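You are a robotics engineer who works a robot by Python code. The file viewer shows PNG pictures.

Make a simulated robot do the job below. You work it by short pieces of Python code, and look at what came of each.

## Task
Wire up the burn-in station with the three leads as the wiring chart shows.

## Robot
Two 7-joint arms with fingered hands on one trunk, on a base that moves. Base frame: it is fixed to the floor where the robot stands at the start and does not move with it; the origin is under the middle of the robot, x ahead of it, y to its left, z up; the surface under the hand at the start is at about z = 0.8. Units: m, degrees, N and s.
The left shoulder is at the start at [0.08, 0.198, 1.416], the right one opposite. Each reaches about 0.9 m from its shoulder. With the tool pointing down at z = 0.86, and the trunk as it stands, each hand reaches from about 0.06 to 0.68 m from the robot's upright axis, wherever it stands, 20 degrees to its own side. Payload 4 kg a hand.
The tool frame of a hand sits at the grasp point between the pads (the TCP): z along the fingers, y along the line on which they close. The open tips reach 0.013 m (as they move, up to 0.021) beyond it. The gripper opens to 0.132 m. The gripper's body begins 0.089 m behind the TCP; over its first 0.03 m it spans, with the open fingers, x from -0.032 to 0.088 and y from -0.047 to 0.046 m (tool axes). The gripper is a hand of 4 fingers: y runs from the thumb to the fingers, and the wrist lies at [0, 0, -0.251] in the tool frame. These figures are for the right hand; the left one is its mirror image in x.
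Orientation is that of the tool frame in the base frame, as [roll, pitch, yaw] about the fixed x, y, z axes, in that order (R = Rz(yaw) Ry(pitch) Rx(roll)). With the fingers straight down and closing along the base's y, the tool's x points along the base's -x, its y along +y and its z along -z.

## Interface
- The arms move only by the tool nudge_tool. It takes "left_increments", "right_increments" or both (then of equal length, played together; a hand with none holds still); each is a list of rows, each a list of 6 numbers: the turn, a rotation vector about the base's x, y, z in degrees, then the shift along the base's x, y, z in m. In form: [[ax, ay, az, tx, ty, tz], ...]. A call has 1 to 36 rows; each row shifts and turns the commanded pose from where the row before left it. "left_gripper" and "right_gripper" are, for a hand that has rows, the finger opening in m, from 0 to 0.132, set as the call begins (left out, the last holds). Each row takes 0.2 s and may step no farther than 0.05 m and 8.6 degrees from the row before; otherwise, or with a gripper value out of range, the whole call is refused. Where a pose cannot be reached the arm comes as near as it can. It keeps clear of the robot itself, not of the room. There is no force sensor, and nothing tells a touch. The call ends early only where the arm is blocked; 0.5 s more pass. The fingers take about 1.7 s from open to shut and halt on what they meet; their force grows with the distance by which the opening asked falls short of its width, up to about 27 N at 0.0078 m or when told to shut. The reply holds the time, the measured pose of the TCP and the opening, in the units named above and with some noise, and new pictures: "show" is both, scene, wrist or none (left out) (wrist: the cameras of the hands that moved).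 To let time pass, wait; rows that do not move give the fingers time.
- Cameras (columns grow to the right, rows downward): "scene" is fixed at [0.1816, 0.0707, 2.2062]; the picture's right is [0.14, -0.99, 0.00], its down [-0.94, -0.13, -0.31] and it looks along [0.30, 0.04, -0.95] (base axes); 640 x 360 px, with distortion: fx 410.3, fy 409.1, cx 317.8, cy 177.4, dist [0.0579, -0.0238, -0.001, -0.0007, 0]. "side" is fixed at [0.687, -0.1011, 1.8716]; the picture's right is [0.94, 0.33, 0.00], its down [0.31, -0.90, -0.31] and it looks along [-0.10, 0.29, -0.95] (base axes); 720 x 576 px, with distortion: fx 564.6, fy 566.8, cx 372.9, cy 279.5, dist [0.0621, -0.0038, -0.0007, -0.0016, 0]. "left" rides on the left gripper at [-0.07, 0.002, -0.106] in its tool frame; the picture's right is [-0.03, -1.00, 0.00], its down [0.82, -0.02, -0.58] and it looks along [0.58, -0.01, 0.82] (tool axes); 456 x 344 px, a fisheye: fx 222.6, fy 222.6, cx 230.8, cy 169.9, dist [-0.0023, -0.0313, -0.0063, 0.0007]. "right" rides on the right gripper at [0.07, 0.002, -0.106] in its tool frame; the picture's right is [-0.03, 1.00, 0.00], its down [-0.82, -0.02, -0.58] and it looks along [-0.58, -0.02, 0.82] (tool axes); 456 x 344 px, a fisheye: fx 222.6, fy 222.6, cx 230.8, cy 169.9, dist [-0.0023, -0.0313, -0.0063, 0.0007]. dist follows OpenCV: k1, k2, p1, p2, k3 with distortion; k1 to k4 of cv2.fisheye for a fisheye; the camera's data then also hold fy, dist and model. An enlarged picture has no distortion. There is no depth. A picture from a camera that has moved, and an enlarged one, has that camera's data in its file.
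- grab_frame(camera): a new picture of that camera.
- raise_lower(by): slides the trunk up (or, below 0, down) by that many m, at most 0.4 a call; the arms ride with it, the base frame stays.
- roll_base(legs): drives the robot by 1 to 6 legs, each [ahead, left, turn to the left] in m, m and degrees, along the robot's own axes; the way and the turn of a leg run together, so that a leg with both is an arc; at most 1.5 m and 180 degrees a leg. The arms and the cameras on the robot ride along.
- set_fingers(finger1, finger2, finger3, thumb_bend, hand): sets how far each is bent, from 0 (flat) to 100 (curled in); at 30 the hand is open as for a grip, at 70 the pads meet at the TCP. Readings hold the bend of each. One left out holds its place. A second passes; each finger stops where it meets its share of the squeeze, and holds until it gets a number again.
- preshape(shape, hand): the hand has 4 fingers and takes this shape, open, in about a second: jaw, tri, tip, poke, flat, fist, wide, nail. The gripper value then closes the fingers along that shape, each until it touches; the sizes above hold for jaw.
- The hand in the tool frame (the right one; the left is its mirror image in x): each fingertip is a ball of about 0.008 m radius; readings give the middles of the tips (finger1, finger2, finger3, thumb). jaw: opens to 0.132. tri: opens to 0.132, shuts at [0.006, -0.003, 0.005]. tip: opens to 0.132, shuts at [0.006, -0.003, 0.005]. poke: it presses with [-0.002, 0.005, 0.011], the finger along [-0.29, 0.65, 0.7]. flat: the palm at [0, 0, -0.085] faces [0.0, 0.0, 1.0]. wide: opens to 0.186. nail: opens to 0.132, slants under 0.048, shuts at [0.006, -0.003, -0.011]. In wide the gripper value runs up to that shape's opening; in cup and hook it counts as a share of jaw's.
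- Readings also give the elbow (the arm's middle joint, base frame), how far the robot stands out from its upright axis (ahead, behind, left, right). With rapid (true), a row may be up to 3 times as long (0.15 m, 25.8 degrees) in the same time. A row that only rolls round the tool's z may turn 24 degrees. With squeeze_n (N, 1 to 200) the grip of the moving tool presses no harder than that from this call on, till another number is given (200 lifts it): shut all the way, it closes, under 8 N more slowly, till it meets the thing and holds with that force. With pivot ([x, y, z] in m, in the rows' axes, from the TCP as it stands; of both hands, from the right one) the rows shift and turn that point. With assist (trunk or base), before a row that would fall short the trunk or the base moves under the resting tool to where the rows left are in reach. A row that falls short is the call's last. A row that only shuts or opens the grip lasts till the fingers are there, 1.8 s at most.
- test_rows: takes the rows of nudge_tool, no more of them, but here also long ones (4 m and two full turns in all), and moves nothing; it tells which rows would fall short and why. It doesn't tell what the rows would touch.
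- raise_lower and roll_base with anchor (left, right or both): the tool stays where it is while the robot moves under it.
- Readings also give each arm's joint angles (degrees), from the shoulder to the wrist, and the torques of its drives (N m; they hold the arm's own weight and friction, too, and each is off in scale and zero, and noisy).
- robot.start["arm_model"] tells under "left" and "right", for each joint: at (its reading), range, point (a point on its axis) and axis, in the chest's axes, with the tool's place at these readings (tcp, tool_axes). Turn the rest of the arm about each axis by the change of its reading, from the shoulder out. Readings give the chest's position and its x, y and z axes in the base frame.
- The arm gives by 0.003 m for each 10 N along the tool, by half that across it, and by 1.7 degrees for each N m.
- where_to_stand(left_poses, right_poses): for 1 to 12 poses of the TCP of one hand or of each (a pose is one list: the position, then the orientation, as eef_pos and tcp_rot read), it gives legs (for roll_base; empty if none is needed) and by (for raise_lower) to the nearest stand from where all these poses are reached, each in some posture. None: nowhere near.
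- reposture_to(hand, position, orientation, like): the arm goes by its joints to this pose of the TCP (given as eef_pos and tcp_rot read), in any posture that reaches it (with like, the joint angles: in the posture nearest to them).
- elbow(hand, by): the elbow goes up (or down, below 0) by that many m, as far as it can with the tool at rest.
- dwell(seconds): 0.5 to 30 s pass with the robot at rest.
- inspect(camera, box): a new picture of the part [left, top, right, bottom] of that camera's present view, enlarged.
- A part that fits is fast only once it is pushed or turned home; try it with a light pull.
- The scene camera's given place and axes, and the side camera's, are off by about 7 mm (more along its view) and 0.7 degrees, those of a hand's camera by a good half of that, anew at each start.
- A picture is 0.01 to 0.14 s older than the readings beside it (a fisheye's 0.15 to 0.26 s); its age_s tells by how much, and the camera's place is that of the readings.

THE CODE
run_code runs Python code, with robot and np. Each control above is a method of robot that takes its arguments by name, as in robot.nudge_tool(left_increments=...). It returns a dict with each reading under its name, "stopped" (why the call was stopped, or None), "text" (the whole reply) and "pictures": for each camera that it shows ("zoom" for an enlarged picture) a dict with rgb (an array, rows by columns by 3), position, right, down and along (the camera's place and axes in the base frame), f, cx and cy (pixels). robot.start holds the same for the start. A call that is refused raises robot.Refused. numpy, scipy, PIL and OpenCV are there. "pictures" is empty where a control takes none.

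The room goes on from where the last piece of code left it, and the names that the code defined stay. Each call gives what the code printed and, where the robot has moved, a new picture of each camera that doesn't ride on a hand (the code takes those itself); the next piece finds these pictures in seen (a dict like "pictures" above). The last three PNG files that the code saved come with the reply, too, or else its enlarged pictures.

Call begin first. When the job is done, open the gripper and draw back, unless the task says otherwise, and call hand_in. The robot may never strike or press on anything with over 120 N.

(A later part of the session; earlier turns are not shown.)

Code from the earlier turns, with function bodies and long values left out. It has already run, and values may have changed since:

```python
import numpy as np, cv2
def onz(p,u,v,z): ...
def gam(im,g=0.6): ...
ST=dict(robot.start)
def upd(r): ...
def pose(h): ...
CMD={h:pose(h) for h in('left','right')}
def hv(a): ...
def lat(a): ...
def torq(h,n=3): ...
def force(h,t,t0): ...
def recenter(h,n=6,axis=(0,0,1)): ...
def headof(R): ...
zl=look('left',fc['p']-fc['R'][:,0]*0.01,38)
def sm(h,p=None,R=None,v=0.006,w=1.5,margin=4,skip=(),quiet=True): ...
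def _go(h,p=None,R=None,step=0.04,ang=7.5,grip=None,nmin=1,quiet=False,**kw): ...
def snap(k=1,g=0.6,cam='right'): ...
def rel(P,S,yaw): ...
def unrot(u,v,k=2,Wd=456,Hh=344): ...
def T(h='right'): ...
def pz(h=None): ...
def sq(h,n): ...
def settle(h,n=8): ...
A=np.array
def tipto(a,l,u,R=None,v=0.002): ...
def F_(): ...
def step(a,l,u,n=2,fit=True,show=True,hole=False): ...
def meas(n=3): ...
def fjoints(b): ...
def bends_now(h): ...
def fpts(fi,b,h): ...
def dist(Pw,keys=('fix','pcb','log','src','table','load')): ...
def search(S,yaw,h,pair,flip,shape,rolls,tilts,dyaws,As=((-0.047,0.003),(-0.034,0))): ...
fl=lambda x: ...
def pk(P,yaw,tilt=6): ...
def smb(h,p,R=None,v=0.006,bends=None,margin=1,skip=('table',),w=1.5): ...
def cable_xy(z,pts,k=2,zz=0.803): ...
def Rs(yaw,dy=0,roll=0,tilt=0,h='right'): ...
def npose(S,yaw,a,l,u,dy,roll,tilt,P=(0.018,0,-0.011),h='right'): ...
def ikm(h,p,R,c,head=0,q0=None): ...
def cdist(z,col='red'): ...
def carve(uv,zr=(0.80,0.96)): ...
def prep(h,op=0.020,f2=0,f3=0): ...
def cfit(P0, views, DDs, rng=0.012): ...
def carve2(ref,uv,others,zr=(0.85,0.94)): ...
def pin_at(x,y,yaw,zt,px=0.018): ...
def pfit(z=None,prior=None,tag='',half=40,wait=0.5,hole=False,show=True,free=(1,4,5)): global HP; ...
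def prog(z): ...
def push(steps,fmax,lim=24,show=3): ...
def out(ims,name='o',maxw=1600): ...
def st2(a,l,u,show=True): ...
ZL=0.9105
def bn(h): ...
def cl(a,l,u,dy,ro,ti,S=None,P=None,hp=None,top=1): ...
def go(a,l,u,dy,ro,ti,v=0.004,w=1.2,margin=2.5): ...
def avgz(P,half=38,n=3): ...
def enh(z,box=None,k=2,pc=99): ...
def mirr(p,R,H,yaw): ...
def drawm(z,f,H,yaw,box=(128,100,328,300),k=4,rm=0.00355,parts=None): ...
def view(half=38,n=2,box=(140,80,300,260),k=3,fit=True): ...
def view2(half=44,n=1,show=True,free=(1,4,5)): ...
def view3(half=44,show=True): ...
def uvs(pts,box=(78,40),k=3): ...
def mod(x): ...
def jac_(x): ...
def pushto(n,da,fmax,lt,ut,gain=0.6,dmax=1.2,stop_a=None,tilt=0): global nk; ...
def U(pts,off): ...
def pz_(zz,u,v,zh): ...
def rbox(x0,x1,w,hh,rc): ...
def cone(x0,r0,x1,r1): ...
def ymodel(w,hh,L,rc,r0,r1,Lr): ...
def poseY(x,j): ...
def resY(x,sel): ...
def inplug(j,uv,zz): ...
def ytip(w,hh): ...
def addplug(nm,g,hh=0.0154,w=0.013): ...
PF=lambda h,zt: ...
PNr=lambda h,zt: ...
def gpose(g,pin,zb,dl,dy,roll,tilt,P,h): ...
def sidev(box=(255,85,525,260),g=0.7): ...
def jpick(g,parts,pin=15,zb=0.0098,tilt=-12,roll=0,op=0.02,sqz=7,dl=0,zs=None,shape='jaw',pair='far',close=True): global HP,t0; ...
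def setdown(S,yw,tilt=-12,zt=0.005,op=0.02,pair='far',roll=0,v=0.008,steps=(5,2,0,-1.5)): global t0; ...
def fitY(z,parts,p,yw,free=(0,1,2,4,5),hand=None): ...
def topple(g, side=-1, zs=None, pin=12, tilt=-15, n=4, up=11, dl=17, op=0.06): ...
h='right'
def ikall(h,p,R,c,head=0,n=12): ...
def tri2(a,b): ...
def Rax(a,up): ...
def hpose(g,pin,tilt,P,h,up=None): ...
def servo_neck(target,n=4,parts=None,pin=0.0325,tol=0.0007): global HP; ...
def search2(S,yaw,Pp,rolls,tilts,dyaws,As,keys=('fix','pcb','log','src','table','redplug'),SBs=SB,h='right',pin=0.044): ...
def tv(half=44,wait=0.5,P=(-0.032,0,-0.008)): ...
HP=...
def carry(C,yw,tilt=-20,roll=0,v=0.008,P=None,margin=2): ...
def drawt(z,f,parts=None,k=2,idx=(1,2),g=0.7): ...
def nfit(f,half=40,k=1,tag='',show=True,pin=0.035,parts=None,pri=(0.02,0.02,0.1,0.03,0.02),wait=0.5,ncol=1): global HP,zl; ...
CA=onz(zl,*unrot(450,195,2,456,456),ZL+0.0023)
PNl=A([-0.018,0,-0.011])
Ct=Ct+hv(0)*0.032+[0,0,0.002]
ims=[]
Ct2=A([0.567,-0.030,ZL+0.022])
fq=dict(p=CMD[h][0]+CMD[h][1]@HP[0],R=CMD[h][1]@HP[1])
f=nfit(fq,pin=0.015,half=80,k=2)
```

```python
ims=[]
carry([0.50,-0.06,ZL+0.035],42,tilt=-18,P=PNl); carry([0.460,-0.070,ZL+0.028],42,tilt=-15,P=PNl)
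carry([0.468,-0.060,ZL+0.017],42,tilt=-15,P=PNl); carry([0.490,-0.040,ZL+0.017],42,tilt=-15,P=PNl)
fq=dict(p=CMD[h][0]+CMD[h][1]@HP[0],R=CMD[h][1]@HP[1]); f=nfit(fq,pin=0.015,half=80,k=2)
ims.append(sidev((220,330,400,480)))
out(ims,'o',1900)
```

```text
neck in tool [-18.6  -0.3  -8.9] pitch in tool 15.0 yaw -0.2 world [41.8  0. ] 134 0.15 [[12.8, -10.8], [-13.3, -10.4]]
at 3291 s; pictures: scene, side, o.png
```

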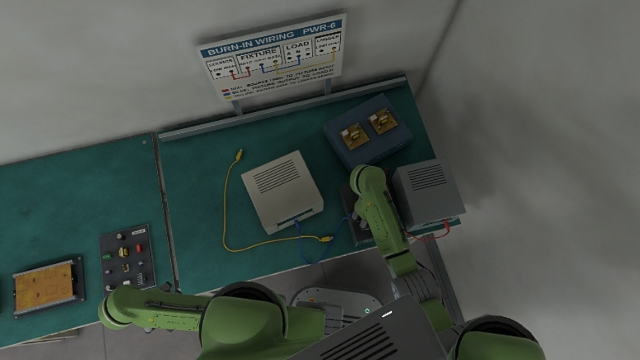

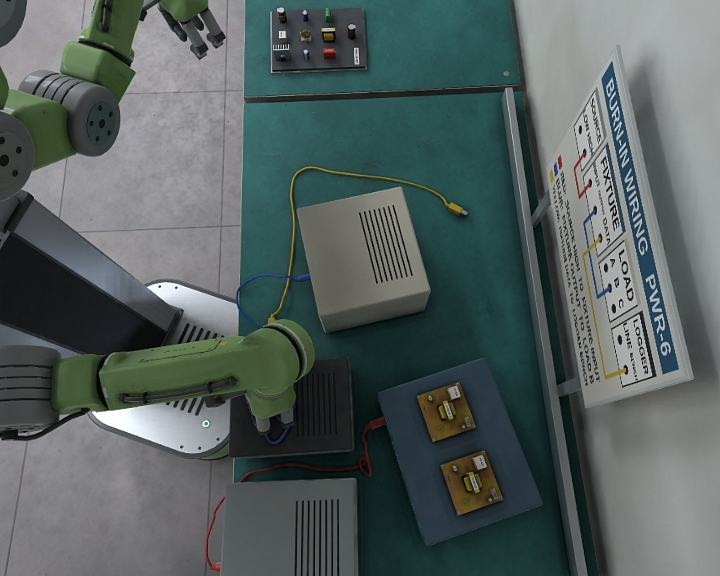

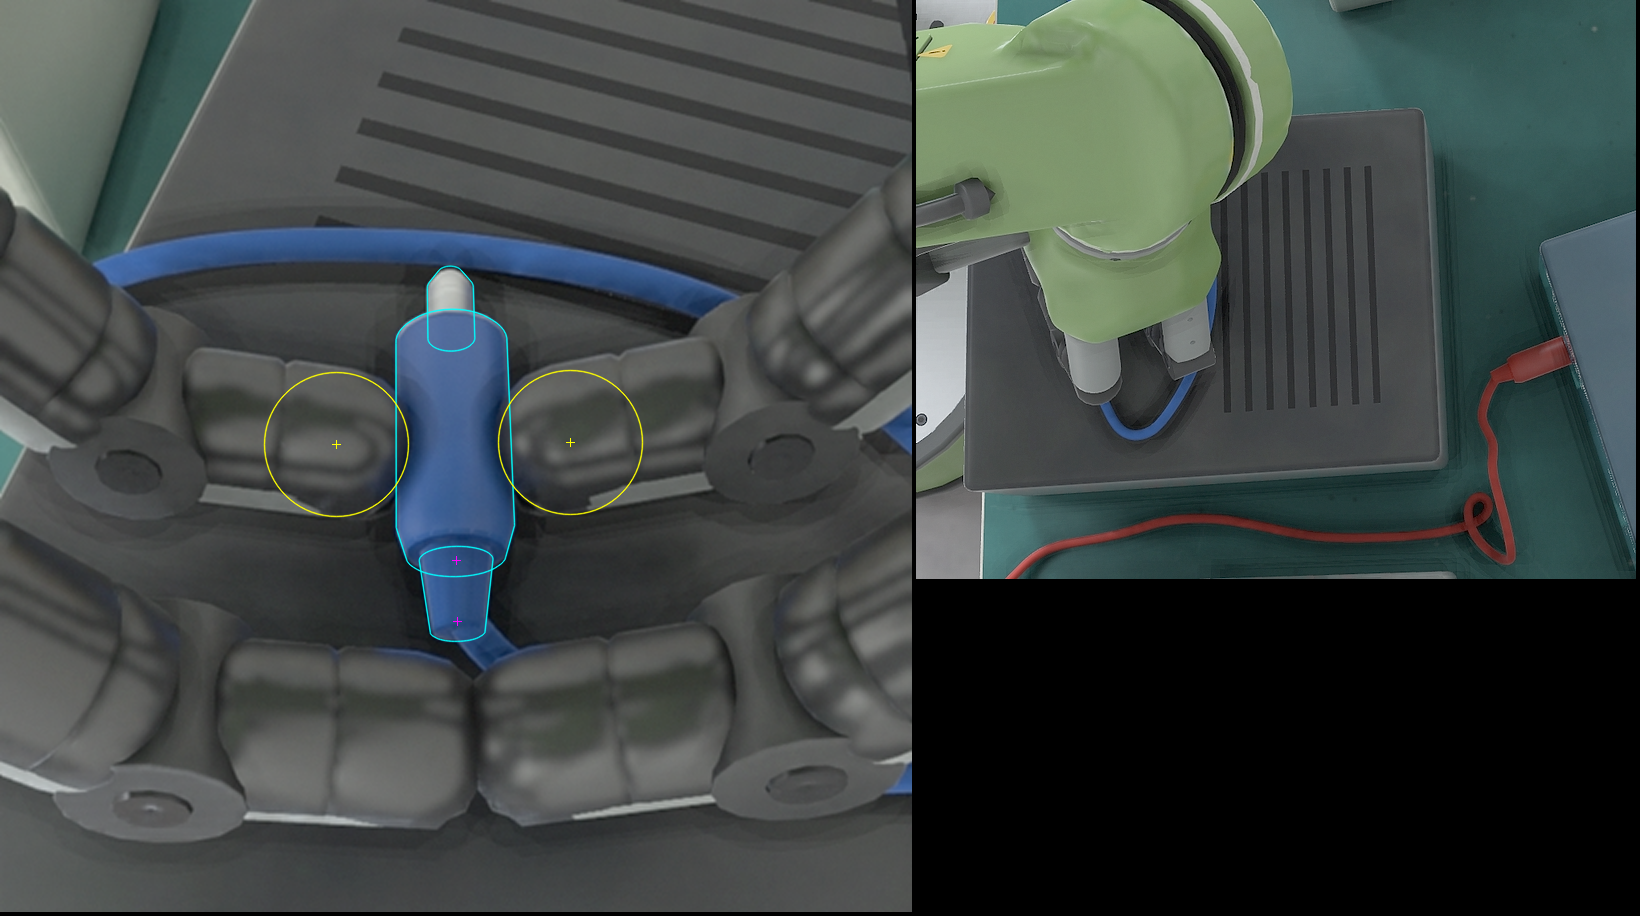

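```python
ims=[]
setdown(A([0.490,-0.040,ZL+0.0085]),42,tilt=-15,zt=-0.011,op=0.022,steps=(3,1,0))
fq=dict(p=CMD[h][0]+CMD[h][1]@HP[0],R=CMD[h][1]@HP[1]); f=nfit(fq,pin=0.015); gB=dict(p=f['p'].copy(),R=f['R'].copy()); print(gB['p'])
sm(h,CMD[h][0]+[0,0,0.035],v=0.008,margin=-5)
upd(robot.nudge_tool(right_increments=[[0]*6],right_gripper=0.012,squeeze_n=5)); print(settle(h),ST['right_bend'])
upd(robot.set_fingers(finger1=56,thumb_bend=0,hand='right')); print(T(h),ST['right_bend']); print(settle(h),ST['right_bend'])
for i in range(3):
    upd(robot.set_fingers(finger2=80,finger3=80,hand='right')); print(T(h),ST['right_bend'])
print(settle(h),ST['right_bend'])
ims.append(gam(tv(56,0.5,P=(-0.018,0,-0.005))['rgb'],0.7)[::-1,::-1])
out(ims,'o',1900)
```

```text
recenter [ 0.1 -0.2  2. ] [ 0.05  0.31 -0.12] sd [0.3 0.6 0. ]
3 [ 0.1  0.3 -0.5]
1 [ 0.3  0.2 -0.8]
0 [-0.7 -0.6 -0.4]
[[18.3, 19.0, -11.3], [-17.6, 19.3, -11.4], [-17.3, -18.9, -11.3], [18.3, -18.8, -9.9]]
 neck in tool [-19.7   0.6  -7.7] pitch in tool 17.2 yaw 0.5 world [42.5  2.2] 500 0.09 [[19.3, -11.4], [-18.9, -11.3]]
[ 0.5012 -0.0289  0.9159]
[[17.7, 14.6, -11.4], [-18.2, 14.1, -11.4], [-17.4, -12.1, -11.5], [17.1, -14.1, -11.9]] [72.0, 72.0, 72.0, 57.0]
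[[18.1, 13.2, -9.2], [-18.2, 14.1, -11.4], [-17.4, -12.1, -11.5], [18.6, -35.0, -2.1]] [71.0, 72.0, 72.0, 43.0]
[[18.2, 31.2, 4.8], [-18.2, 14.1, -11.4], [-17.4, -12.1, -11.5], [17.7, -96.1, -8.8]] [56.0, 72.0, 72.0, 0.0]
[[18.2, 31.2, 4.8], [-18.5, 9.7, -8.9], [-18.1, -9.4, -10.0], [18.3, -94.9, -8.2]] [56.0, 73.0, 73.0, 0.0]
[[18.2, 31.2, 4.8], [-18.2, 7.6, -7.7], [-18.3, -7.0, -6.7], [17.7, -96.8, -9.2]] [56.0, 74.0, 74.0, 0.0]
[[18.2, 31.2, 4.8], [-18.3, 7.4, -4.6], [-17.5, -7.0, -3.6], [18.3, -95.9, -8.8]] [56.0, 73.0, 73.0, 0.0]
[[18.2, 31.2, 4.8], [-17.6, 7.4, -3.0], [-18.3, -5.7, -3.0], [18.0, -91.9, -4.8]] [56.0, 73.0, 73.0, 31.0]
at 3318 s; pictures: scene, side, o.png
```

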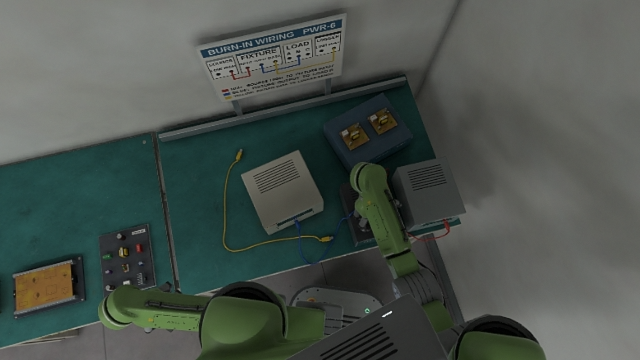

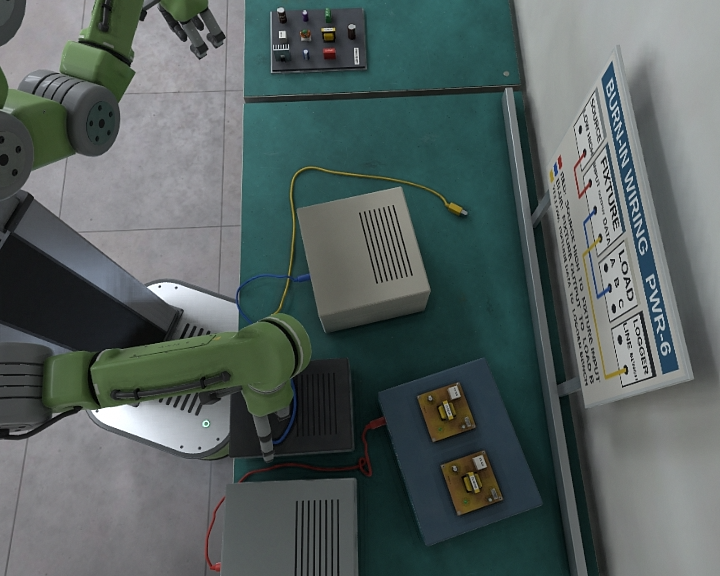

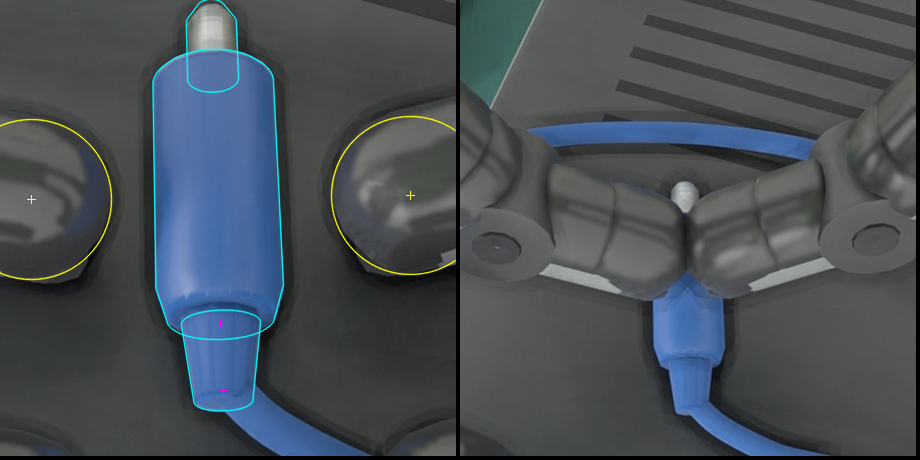

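```python
def prep(op=0.012,f1=56,th=0,sq=5):
    upd(robot.nudge_tool(**{h+'_increments':[[0]*6],h+'_gripper':op+0.008,'squeeze_n':200})); upd(robot.nudge_tool(**{h+'_increments':[[0]*6],h+'_gripper':op})); settle(h)
    upd(robot.set_fingers(finger1=f1,thumb_bend=th,hand=h)); settle(h,3); upd(robot.nudge_tool(**{h+'_increments':[[0]*6],'squeeze_n':sq})); print('prep',T(h))
for b in (88,96):
    prep()
    upd(robot.set_fingers(finger2=b,finger3=b,hand='right')); print(b,T(h)[1:3])
    for i in range(4): upd(robot.dwell(seconds=0.6)); print('   ',T(h))
```

```text
prep [[18.6, 30.7, 4.5], [-17.8, 6.2, -14.6], [-17.4, -6.4, -15.0], [17.9, -98.4, -9.9]]
88 [[-18.5, 6.7, -11.4], [-17.1, -7.2, -10.6]]
    [[18.1, 31.1, 6.1], [-18.5, 6.7, -11.4], [-17.1, -7.2, -10.6], [17.9, -98.4, -9.9]]
    [[18.1, 31.1, 6.1], [-18.5, 6.7, -11.4], [-17.1, -7.2, -10.6], [17.9, -98.4, -9.9]]
    [[18.1, 31.1, 6.1], [-18.5, 6.7, -11.4], [-17.1, -7.2, -10.6], [17.9, -98.4, -9.9]]
    [[18.1, 31.1, 6.1], [-18.5, 6.7, -11.4], [-17.1, -7.2, -10.6], [17.9, -98.4, -9.9]]
prep [[18.5, 30.8, 6.3], [-18.7, 5.7, -15.8], [-18.6, -5.7, -16.0], [18.4, -97.7, -10.0]]
96 [[-18.7, 5.7, -15.8], [-18.8, -5.4, -13.9]]
    [[18.5, 30.8, 6.3], [-18.7, 5.7, -15.8], [-18.8, -5.4, -13.9], [18.4, -97.7, -10.0]]
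    [[18.5, 30.8, 6.3], [-18.7, 5.7, -15.8], [-18.8, -5.4, -13.9], [18.4, -97.7, -10.0]]
    [[18.5, 30.8, 6.3], [-18.7, 5.7, -15.8], [-18.8, -5.4, -13.9], [18.4, -97.7, -10.0]]
    [[18.5, 30.8, 6.3], [-18.7, 5.7, -15.8], [-18.8, -5.4, -13.9], [18.4, -97.7, -10.0]]
at 3366 s; pictures: scene, side
```

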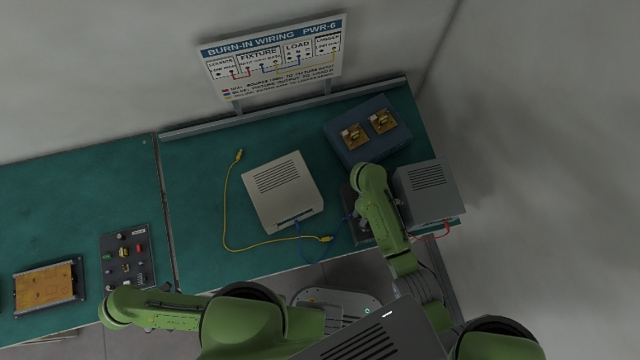

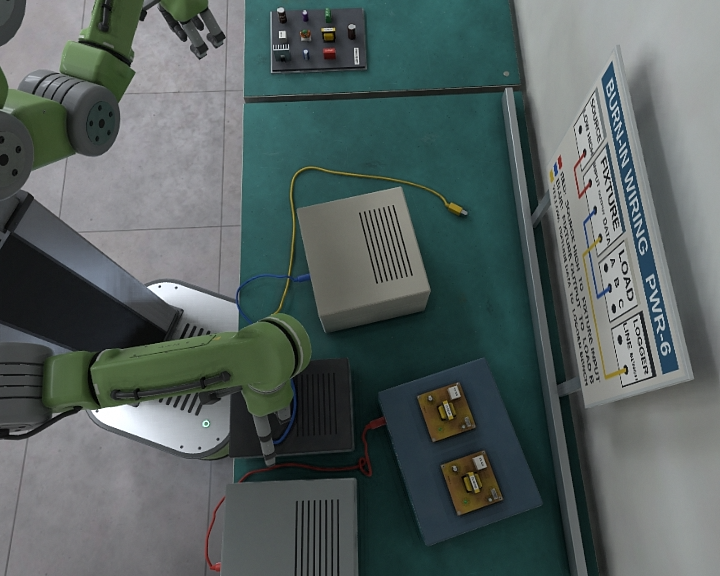

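```python
upd(robot.preshape(shape='nail',hand=h)); print('shape',T(h))
upd(robot.nudge_tool(**{h+'_increments':[[0]*6],h+'_gripper':0.012,'squeeze_n':5})); print('op',settle(h))
upd(robot.set_fingers(finger1=56,thumb_bend=0,hand=h)); print('spread',T(h)); print(settle(h,5))
upd(robot.set_fingers(finger2=90,finger3=90,hand=h)); print(90,T(h)[1:3])
for i in range(4): upd(robot.dwell(seconds=0.6)); print('   ',T(h))
```

```text
shape [[17.5, 73.5, 4.0], [-18.3, 71.5, 5.8], [-18.7, -72.7, 5.8], [17.7, -73.9, 5.0]]
op [[18.2, 12.8, -10.9], [-18.1, 12.9, -11.2], [-17.8, -13.6, -11.0], [18.3, -13.9, -9.8]]
spread [[17.3, 14.3, -7.9], [-18.1, 12.9, -11.2], [-17.8, -13.6, -11.0], [18.1, -35.4, -1.2]]
[[18.4, 26.9, 2.6], [-18.1, 12.9, -11.2], [-17.8, -13.6, -11.0], [18.3, -95.8, -8.9]]
90 [[-18.5, 7.6, -12.5], [-17.8, -7.7, -13.2]]
    [[18.4, 31.2, 4.6], [-17.9, 5.7, -12.4], [-17.8, -7.7, -13.2], [17.9, -97.2, -10.8]]
    [[18.4, 31.2, 4.6], [-18.0, 5.0, -12.6], [-17.8, -7.7, -13.2], [17.5, -96.7, -9.6]]
    [[18.4, 31.2, 4.6], [-18.0, 5.0, -12.6], [-17.8, -7.7, -13.2], [17.6, -98.2, -9.2]]
    [[18.4, 31.2, 4.6], [-18.0, 5.0, -12.6], [-17.8, -7.7, -13.2], [17.6, -98.2, -9.2]]
at 3379 s; pictures: scene, side
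```

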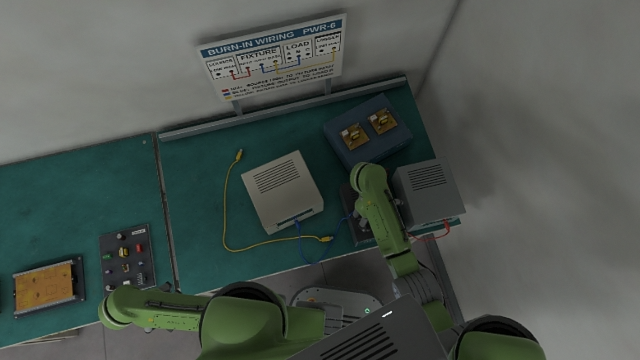

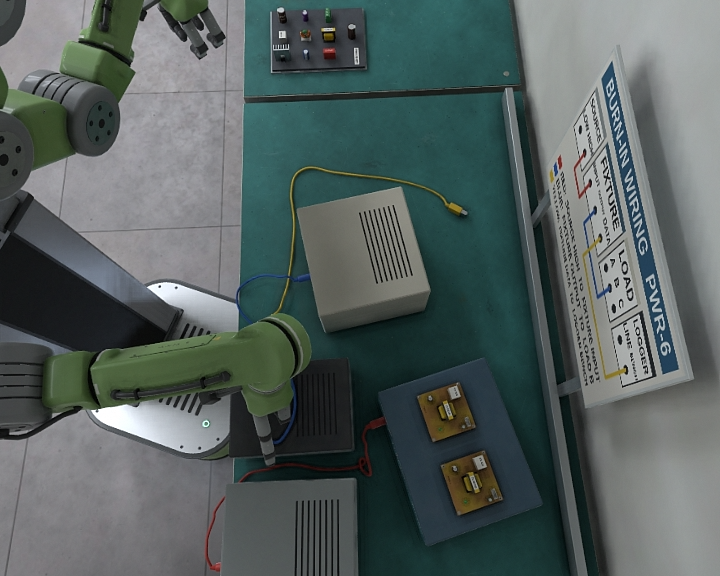

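```python
ims=[]
def prep(op=0.012,f1=56,th=0,sq=5):
    upd(robot.preshape(shape='nail',hand=h)); upd(robot.nudge_tool(**{h+'_increments':[[0]*6],h+'_gripper':op,'squeeze_n':sq})); settle(h)
    upd(robot.set_fingers(finger1=f1,thumb_bend=th,hand=h)); settle(h,8); print('prep',T(h))
prep(0.013)
PN_=A([-0.018,0,-0.011])
def ntarget(f,tilt,neck,pin=0.035,dyw=0):
    R=Rs(headof(f['R'])[0]+dyw,0,0,tilt,h); return f['p']-f['R'][:,0]*pin-R@A(neck),R
f=dict(gB); p,R=ntarget(f,-15,(-0.0180,0.0005,-0.0075)); print(p+R@PN_)
sm(h,p+[0,0,0.010],R,v=0.006,margin=0); recenter(h,2); f=nfit(f,half=44)
p,R=ntarget(f,-15,(-0.0180,0.0005,-0.0075)); p[2]=ZL+0.0085-(R@PN_)[2]
sm(h,p+[0,0,0.003],R,v=0.003,margin=-3); t0=torq(h,2); f=nfit(f,half=44)
out(ims,'o',1900)
```

```text
prep [[18.4, 29.8, 4.8], [-17.4, 14.5, -11.0], [-17.6, -14.7, -11.2], [18.3, -96.2, -7.6]]
[ 0.4764 -0.0523  0.918 ]
recenter [ 0.2  0.3 -0.8] [-0.03  0.04 -0.18] sd [1.  0.6 0.1]
 neck in tool [-20.8   0.    1.7] pitch in tool 16.2 yaw -0.6 world [41.9  1.2] 349 0.12 [[14.5, -11.0], [-14.7, -11.2]]
 neck in tool [-19.7  -0.5  -1.2] pitch in tool 16.5 yaw -0.2 world [41.7  1.5] 376 0.1 [[14.5, -11.0], [-14.7, -11.2]]
at 3400 s; pictures: scene, side, o.png
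```

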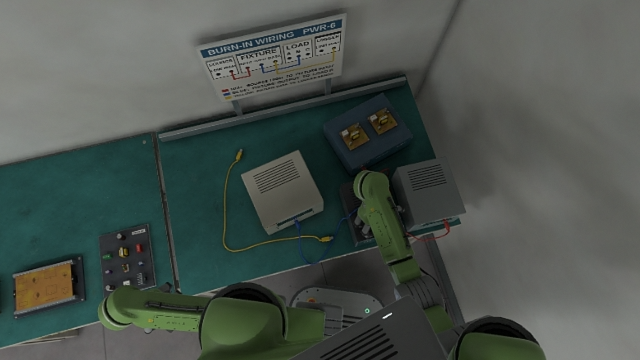

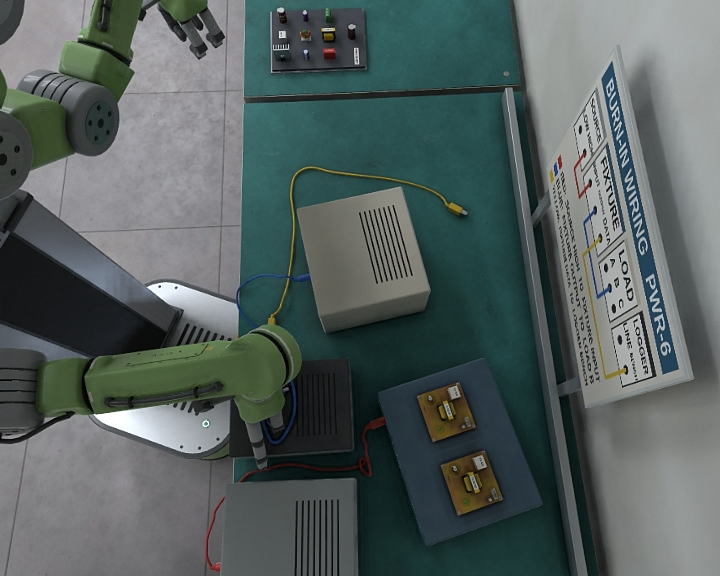

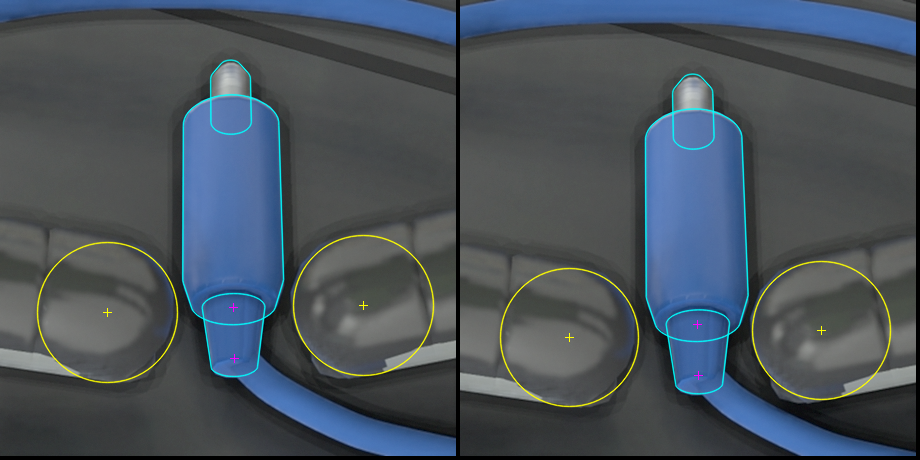

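```python
ims=[]
for i in range(7):
    p0,R0=CMD[h]; _go(h,p0+[0,0,-0.0013]+lat(42)*(0.0003 if i<2 else 0),R0,nmin=2,quiet=True); F=force(h,torq(h,1),t0); print(np.round(F,1),round((CMD[h][0]+R0@PN_)[2]-ZL,4),end=' '); f=nfit(f,half=44,show=False)
    nk_=HP[0]-HP[1][:,0]*0.035
    if F[2]<-1.6 or nk_[2]<-0.0078: break
ims.append(drawt(zl,f,k=2)); out(ims,'o',1900)
```

```text
[ 1.1  0.1 -1.7] 0.0102  neck in tool [-19.2  -0.2  -1.7] pitch in tool 16.1 yaw -0.2 world [41.7  1.1] 360 0.11 [[14.5, -11.0], [-14.7, -11.2]]
at 3402 s; pictures: scene, side, o.png
```

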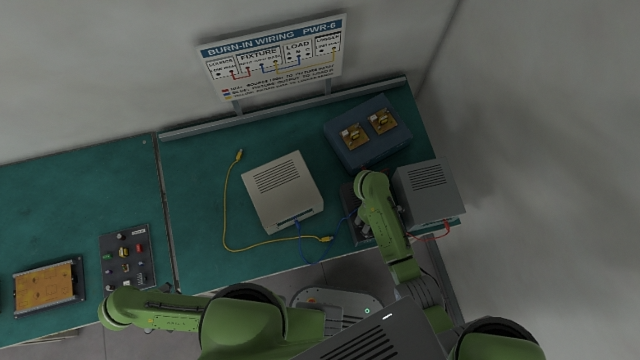

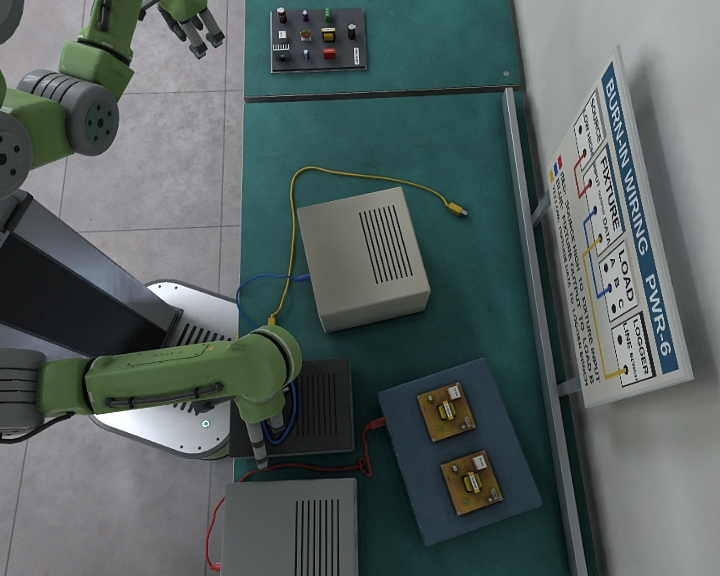

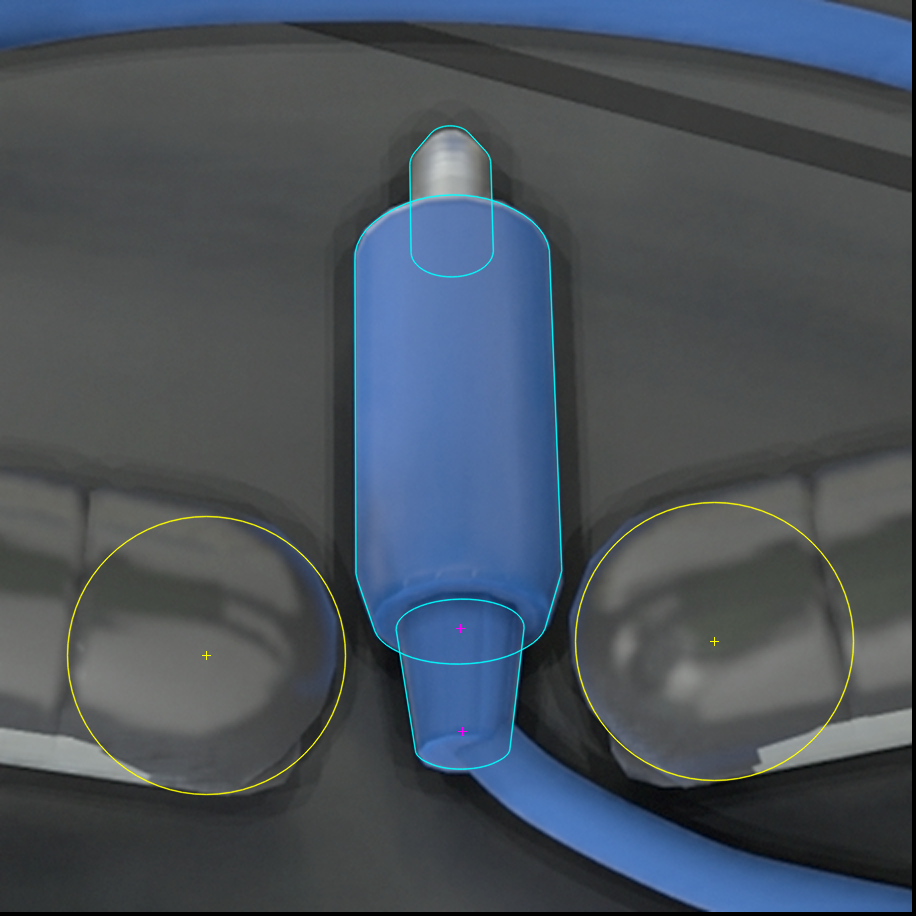

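```python
ims=[]
p0,R0=CMD[h]; _go(h,p0+[0,0,0.005],R0,nmin=2,quiet=True)
upd(robot.set_fingers(finger1=5,hand=h)); print(settle(h,12)); print(settle(h,6)); recenter(h,2); t0=torq(h,2); f=nfit(f,half=44,show=False)
p,R=ntarget(f,-15,(-0.0180,0.0002,-0.0075)); print(round((p+R@PN_)[2]-ZL,4))
for dz in (4,2.5,1.2,0,-1,-2):
    _go(h,p+[0,0,dz*0.001],R,nmin=2,quiet=True); F=force(h,torq(h,1),t0); print(dz,np.round(F,1),end=' '); f=nfit(f,half=44,show=False)
    nk_=HP[0]-HP[1][:,0]*0.035
    if F[2]<-2 or nk_[2]<-0.0076: break
ims.append(drawt(zl,f,k=2)); out(ims,'o',1900)
```

```text
[[18.2, 30.4, 4.8], [-17.4, 14.5, -11.0], [-17.6, -14.7, -11.2], [18.3, -96.2, -7.6]]
[[18.2, 30.4, 4.8], [-17.4, 14.5, -11.0], [-17.6, -14.7, -11.2], [18.3, -96.2, -7.6]]
recenter [-0.9  0.4  0.3] [ 0.06 -0.14  0.5 ] sd [0.1 0.2 1. ]
 neck in tool [-18.8   1.9   0.5] pitch in tool 18.5 yaw 0.3 world [42.2  3.5] 337 0.1 [[14.5, -11.0], [-14.7, -11.2]]
0.0073
4 [-2.2 -1.1 -1.2]  neck in tool [-18.9   0.3  -2.2] pitch in tool 16.5 yaw 0.4 world [42.6  1.5] 372 0.12 [[14.5, -11.0], [-14.7, -11.2]]
2.5 [-2.3 -1.2  0.5]  neck in tool [-19.    0.6  -4.6] pitch in tool 16.9 yaw 0.4 world [42.6  1.9] 384 0.13 [[14.5, -11.0], [-14.7, -11.2]]
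1.2 [-2.1 -1.1  0.9]  neck in tool [-19.1   0.9  -6.6] pitch in tool 16.7 yaw 0.4 world [42.6  1.7] 396 0.11 [[14.5, -11.0], [-14.7, -11.2]]
0 [-1.3 -2.1  1.7]  neck in tool [-18.9   0.4  -7.4] pitch in tool 16.5 yaw 0.4 world [42.6  1.5] 409 0.11 [[14.5, -11.0], [-14.2, -11.3]]
-1 [ 0.6 -1.6 -1.7]  neck in tool [-18.8   0.4  -7.5] pitch in tool 16.4 yaw 0.4 world [42.6  1.4] 409 0.11 [[14.5, -11.0], [-14.2, -11.3]]
-2 [-0.3 -1.8 -1.1]  neck in tool [-18.8   0.4  -7.4] pitch in tool 16.5 yaw 0.4 world [42.6  1.5] 412 0.13 [[14.5, -11.0], [-14.2, -11.3]]
at 3421 s; pictures: scene, side, o.png
```

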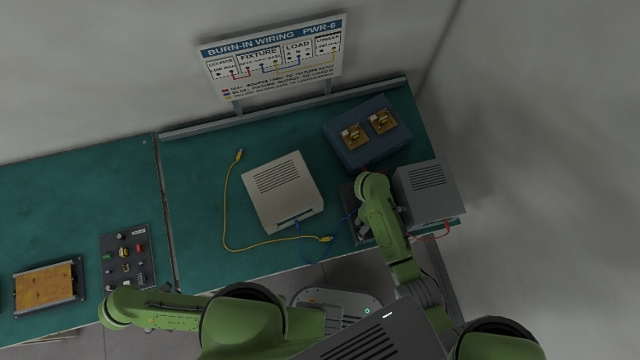

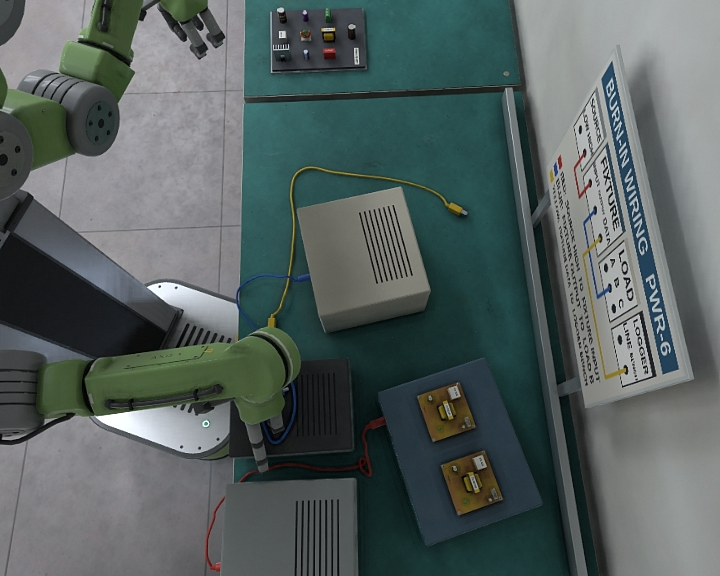

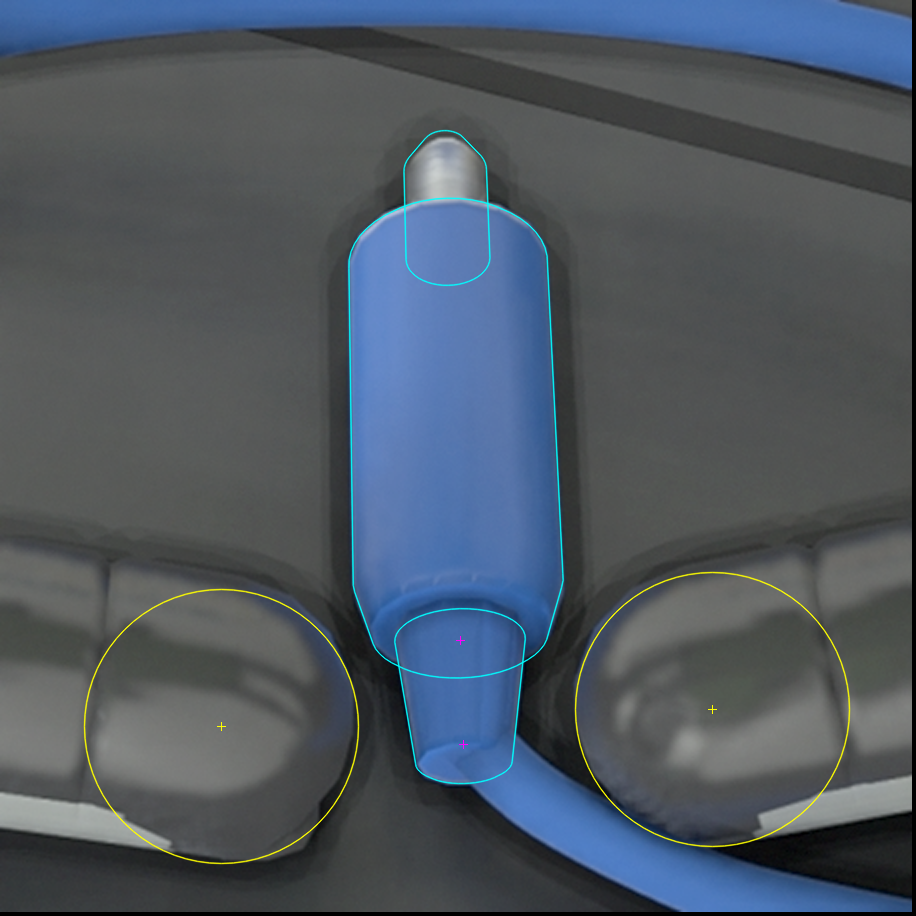

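```python
upd(robot.dwell(seconds=0.5)); print(T(h),ST['right_bend'],np.round(force(h,torq(h,2),t0),1), rel(pose(h)[0],CMD[h][0],42))
out([snap(2,0.6,'right')],'o')
```

```text
[[17.6, 52.4, -1.7], [-17.4, 14.5, -11.0], [-17.7, -14.2, -11.3], [18.0, -101.4, -12.1]] [43.0, 72.0, 72.0, 12.0] [-0.1 -1.7 -1.3] [0.32 0.35 3.41]
at 3422 s; pictures: scene, side, o.png
```

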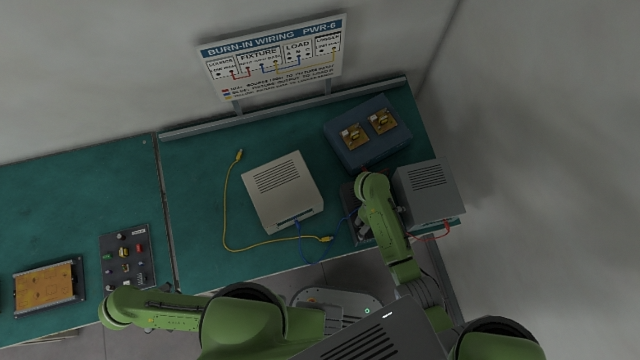

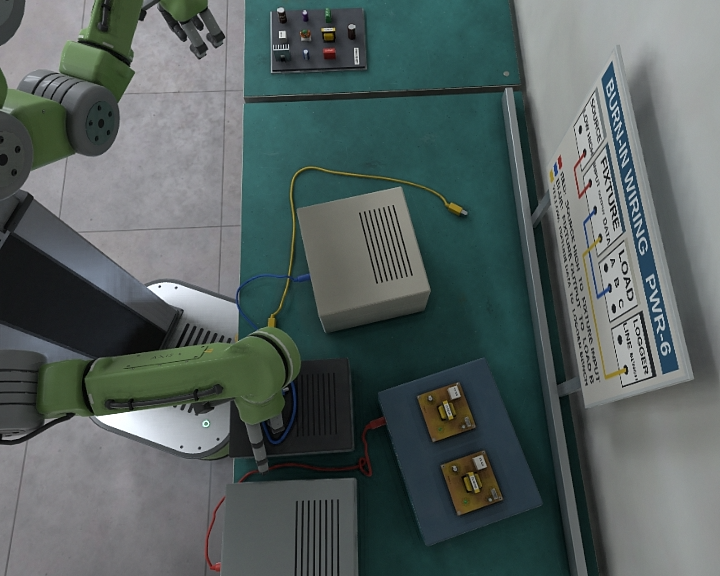

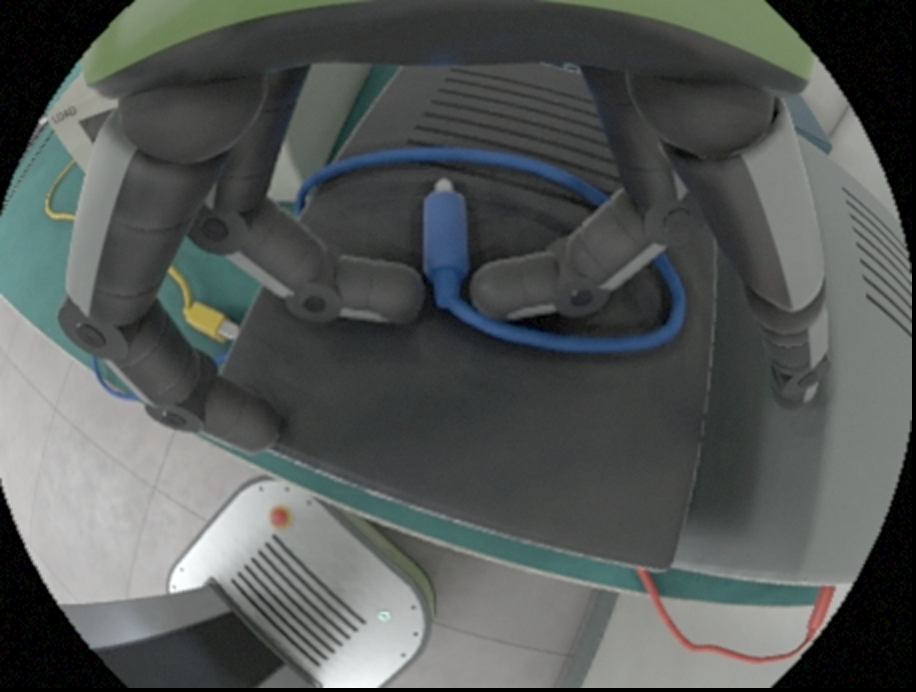

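```python
ims=[]
p0,R0=CMD[h]; _go(h,p0+[0,0,0.0022],R0,nmin=2,quiet=True); f=nfit(f,half=44); print(rel(pose(h)[0],CMD[h][0],42))
upd(robot.set_fingers(finger2=87,finger3=87,hand=h)); print(T(h)); print(settle(h)); f=nfit(f,half=44,k=2)
out(ims,'o',1900)
```

```text
neck in tool [-18.9   0.2  -7.1] pitch in tool 16.6 yaw 0.5 world [42.7  1.6] 410 0.11 [[14.5, -11.0], [-14.2, -11.3]]
[0.38 0.13 1.51]
[[17.6, 52.4, -1.7], [-17.8, 11.7, -10.2], [-17.6, -12.0, -10.8], [17.8, -103.9, -12.7]]
[[17.5, 53.8, -2.3], [-17.8, 11.7, -10.2], [-17.6, -12.0, -10.8], [17.8, -103.9, -12.7]]
 neck in tool [-18.9   0.4  -6.8] pitch in tool 16.6 yaw 0.6 world [42.8  1.6] 333 0.07 [[11.7, -10.2], [-12.0, -10.8]]
at 3426 s; pictures: scene, side, o.png
```

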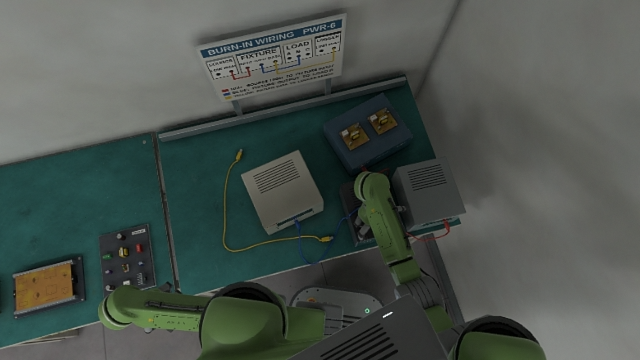

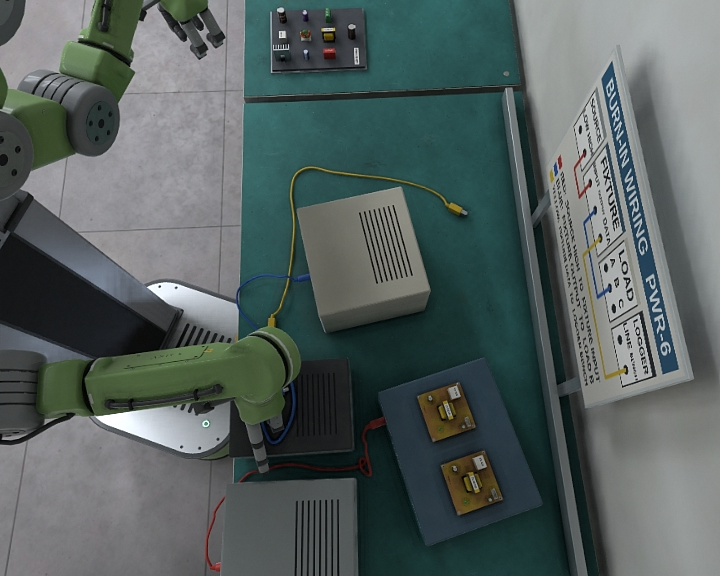

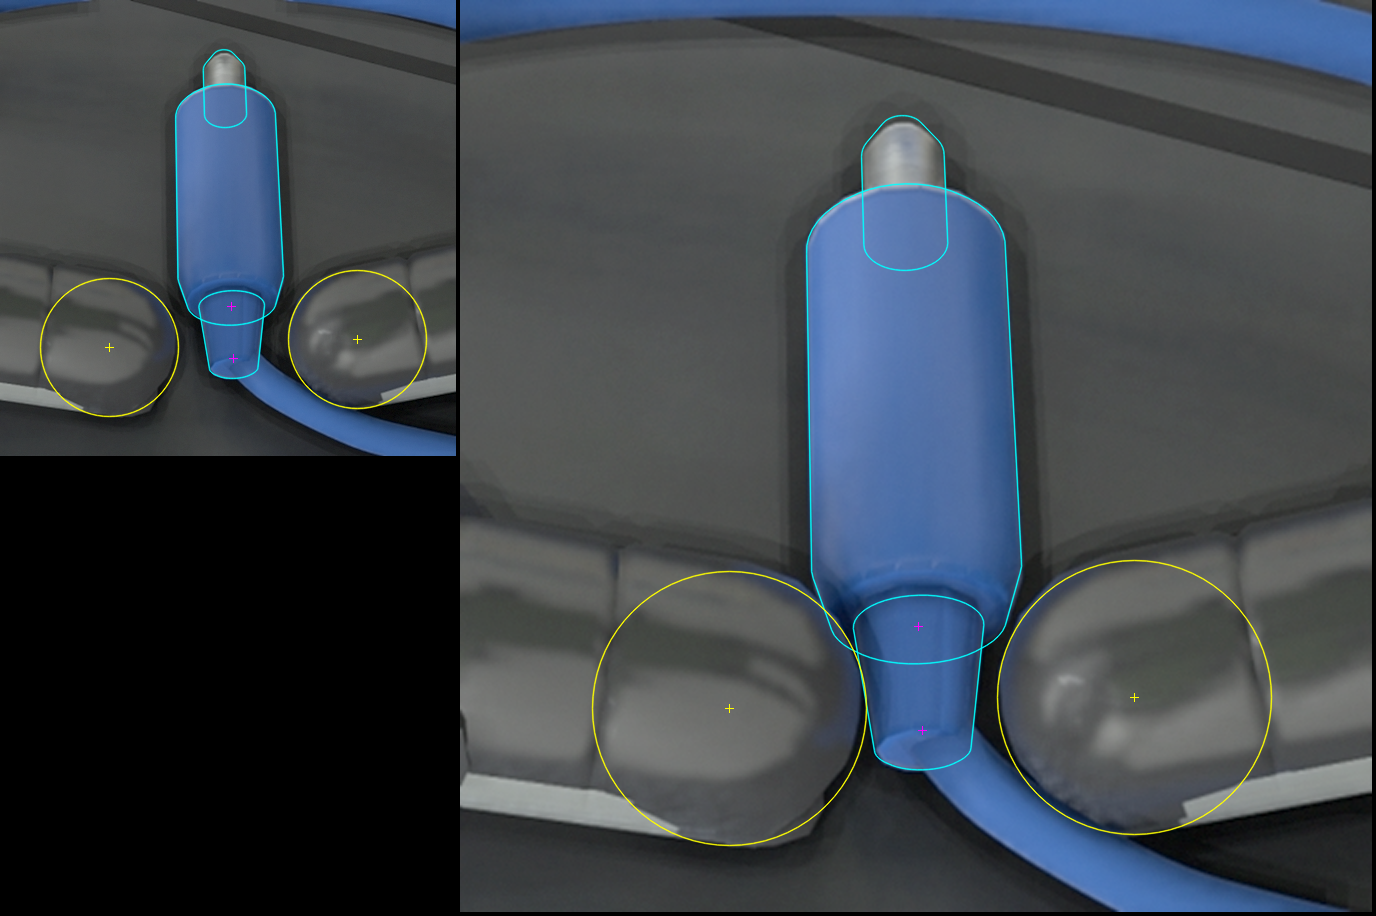

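```python
ims=[]
p0,R0=CMD[h]; _go(h,p0+[0,0,0.0005],R0,nmin=2,quiet=True)
upd(robot.set_fingers(finger1=44,finger2=90,finger3=90,hand=h)); print(T(h)); print(settle(h)); f=nfit(f,half=44,k=2); print(rel(pose(h)[0],CMD[h][0],42))
out(ims,'o',1900)
```

```text
[[17.8, 52.7, -1.6], [-17.3, 10.9, -10.0], [-18.0, -10.7, -10.4], [17.9, -101.9, -12.1]]
[[18.7, 53.7, -1.6], [-17.3, 10.9, -10.0], [-18.0, -10.7, -10.4], [17.9, -101.9, -12.1]]
 neck in tool [-19.    0.1  -6.6] pitch in tool 15.9 yaw 0.9 world [43.1  0.9] 320 0.07 [[10.9, -10.0], [-10.7, -10.4]]
[-0.39  1.59  0.81]
at 3430 s; pictures: scene, side, o.png
```

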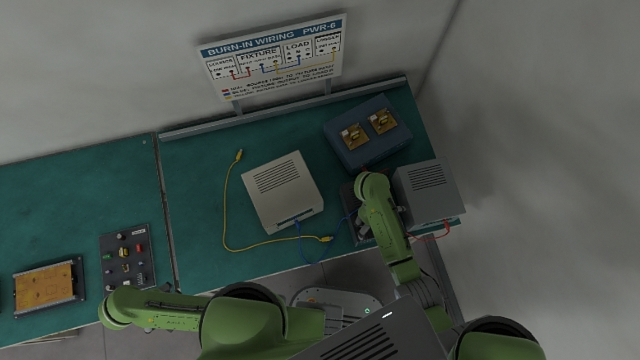

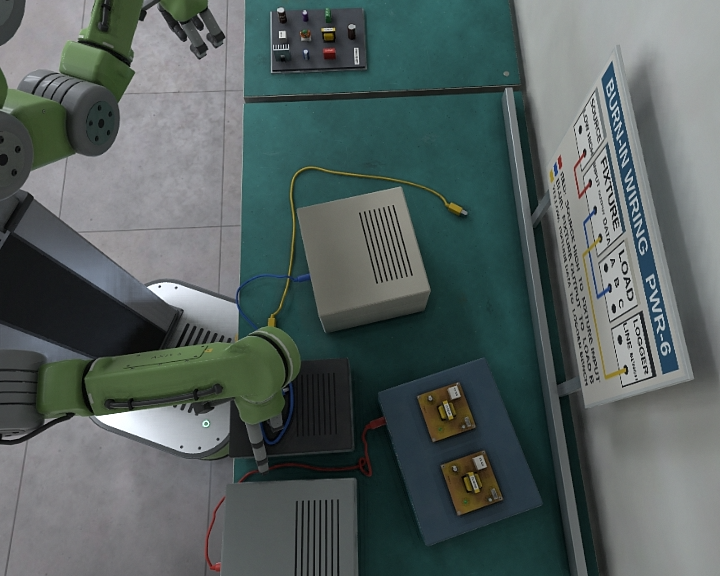

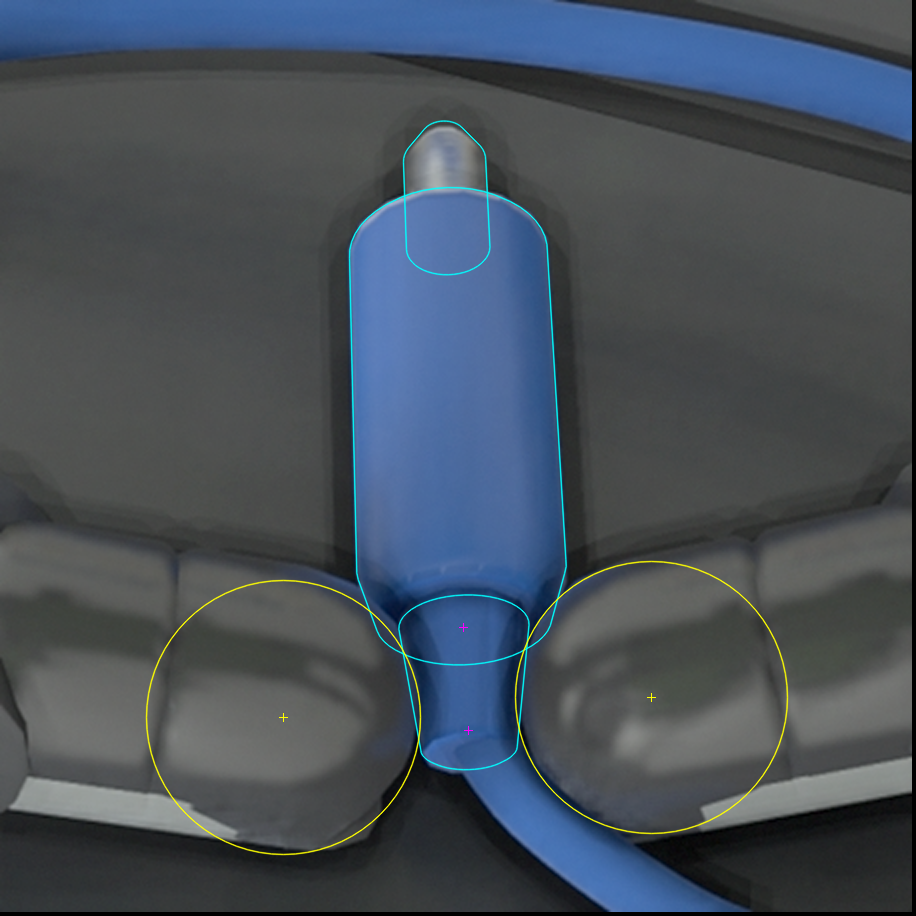

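```python
ims=[]
upd(robot.nudge_tool(right_increments=[[0]*6],squeeze_n=7))
upd(robot.set_fingers(finger2=91,finger3=91,hand=h)); print(settle(h)); f=nfit(f,half=44,tag='sq7')
p0,R0=CMD[h]; sm(h,p0+[0,0,0.004],v=0.002,margin=-9); f['p']=f['p']+[0,0,0.003]; f=nfit(f,half=44,tag='up4')
sm(h,p0+[0,0,0.012],v=0.003,margin=-9); f['p']=f['p']+[0,0,0.008]; f=nfit(f,half=44,tag='up12',wait=1.5)
f=nfit(f,half=44,tag='wait',wait=4); print(T(h))
out(ims,'o',1900)
```

```text
[[17.8, 54.5, -1.7], [-17.1, 9.9, -9.1], [-18.0, -10.7, -8.9], [17.9, -101.9, -12.1]]
sq7 neck in tool [-18.9   0.   -5.8] pitch in tool 16.7 yaw 0.7 world [42.9  1.7] 308 0.07 [[9.9, -9.1], [-10.7, -8.9]]
up4 neck in tool [-18.9   0.   -5.1] pitch in tool 14.9 yaw 0.7 world [42.9 -0.1] 299 0.07 [[10.6, -9.2], [-10.7, -8.9]]
up12 neck in tool [-17.6  -0.   -5.4] pitch in tool 2.0 yaw -0.0 world [ 42.2 -13. ] 230 0.05 [[9.8, -9.2], [-10.7, -8.9]]
wait neck in tool [-17.8  -0.   -5.9] pitch in tool 0.9 yaw -0.1 world [ 42.1 -14.1] 243 0.05 [[9.8, -9.2], [-10.7, -8.9]]
[[17.8, 54.5, -1.7], [-18.5, 9.8, -9.2], [-18.0, -10.7, -8.9], [17.9, -101.9, -12.1]]
at 3443 s; pictures: scene, side, o.png
```

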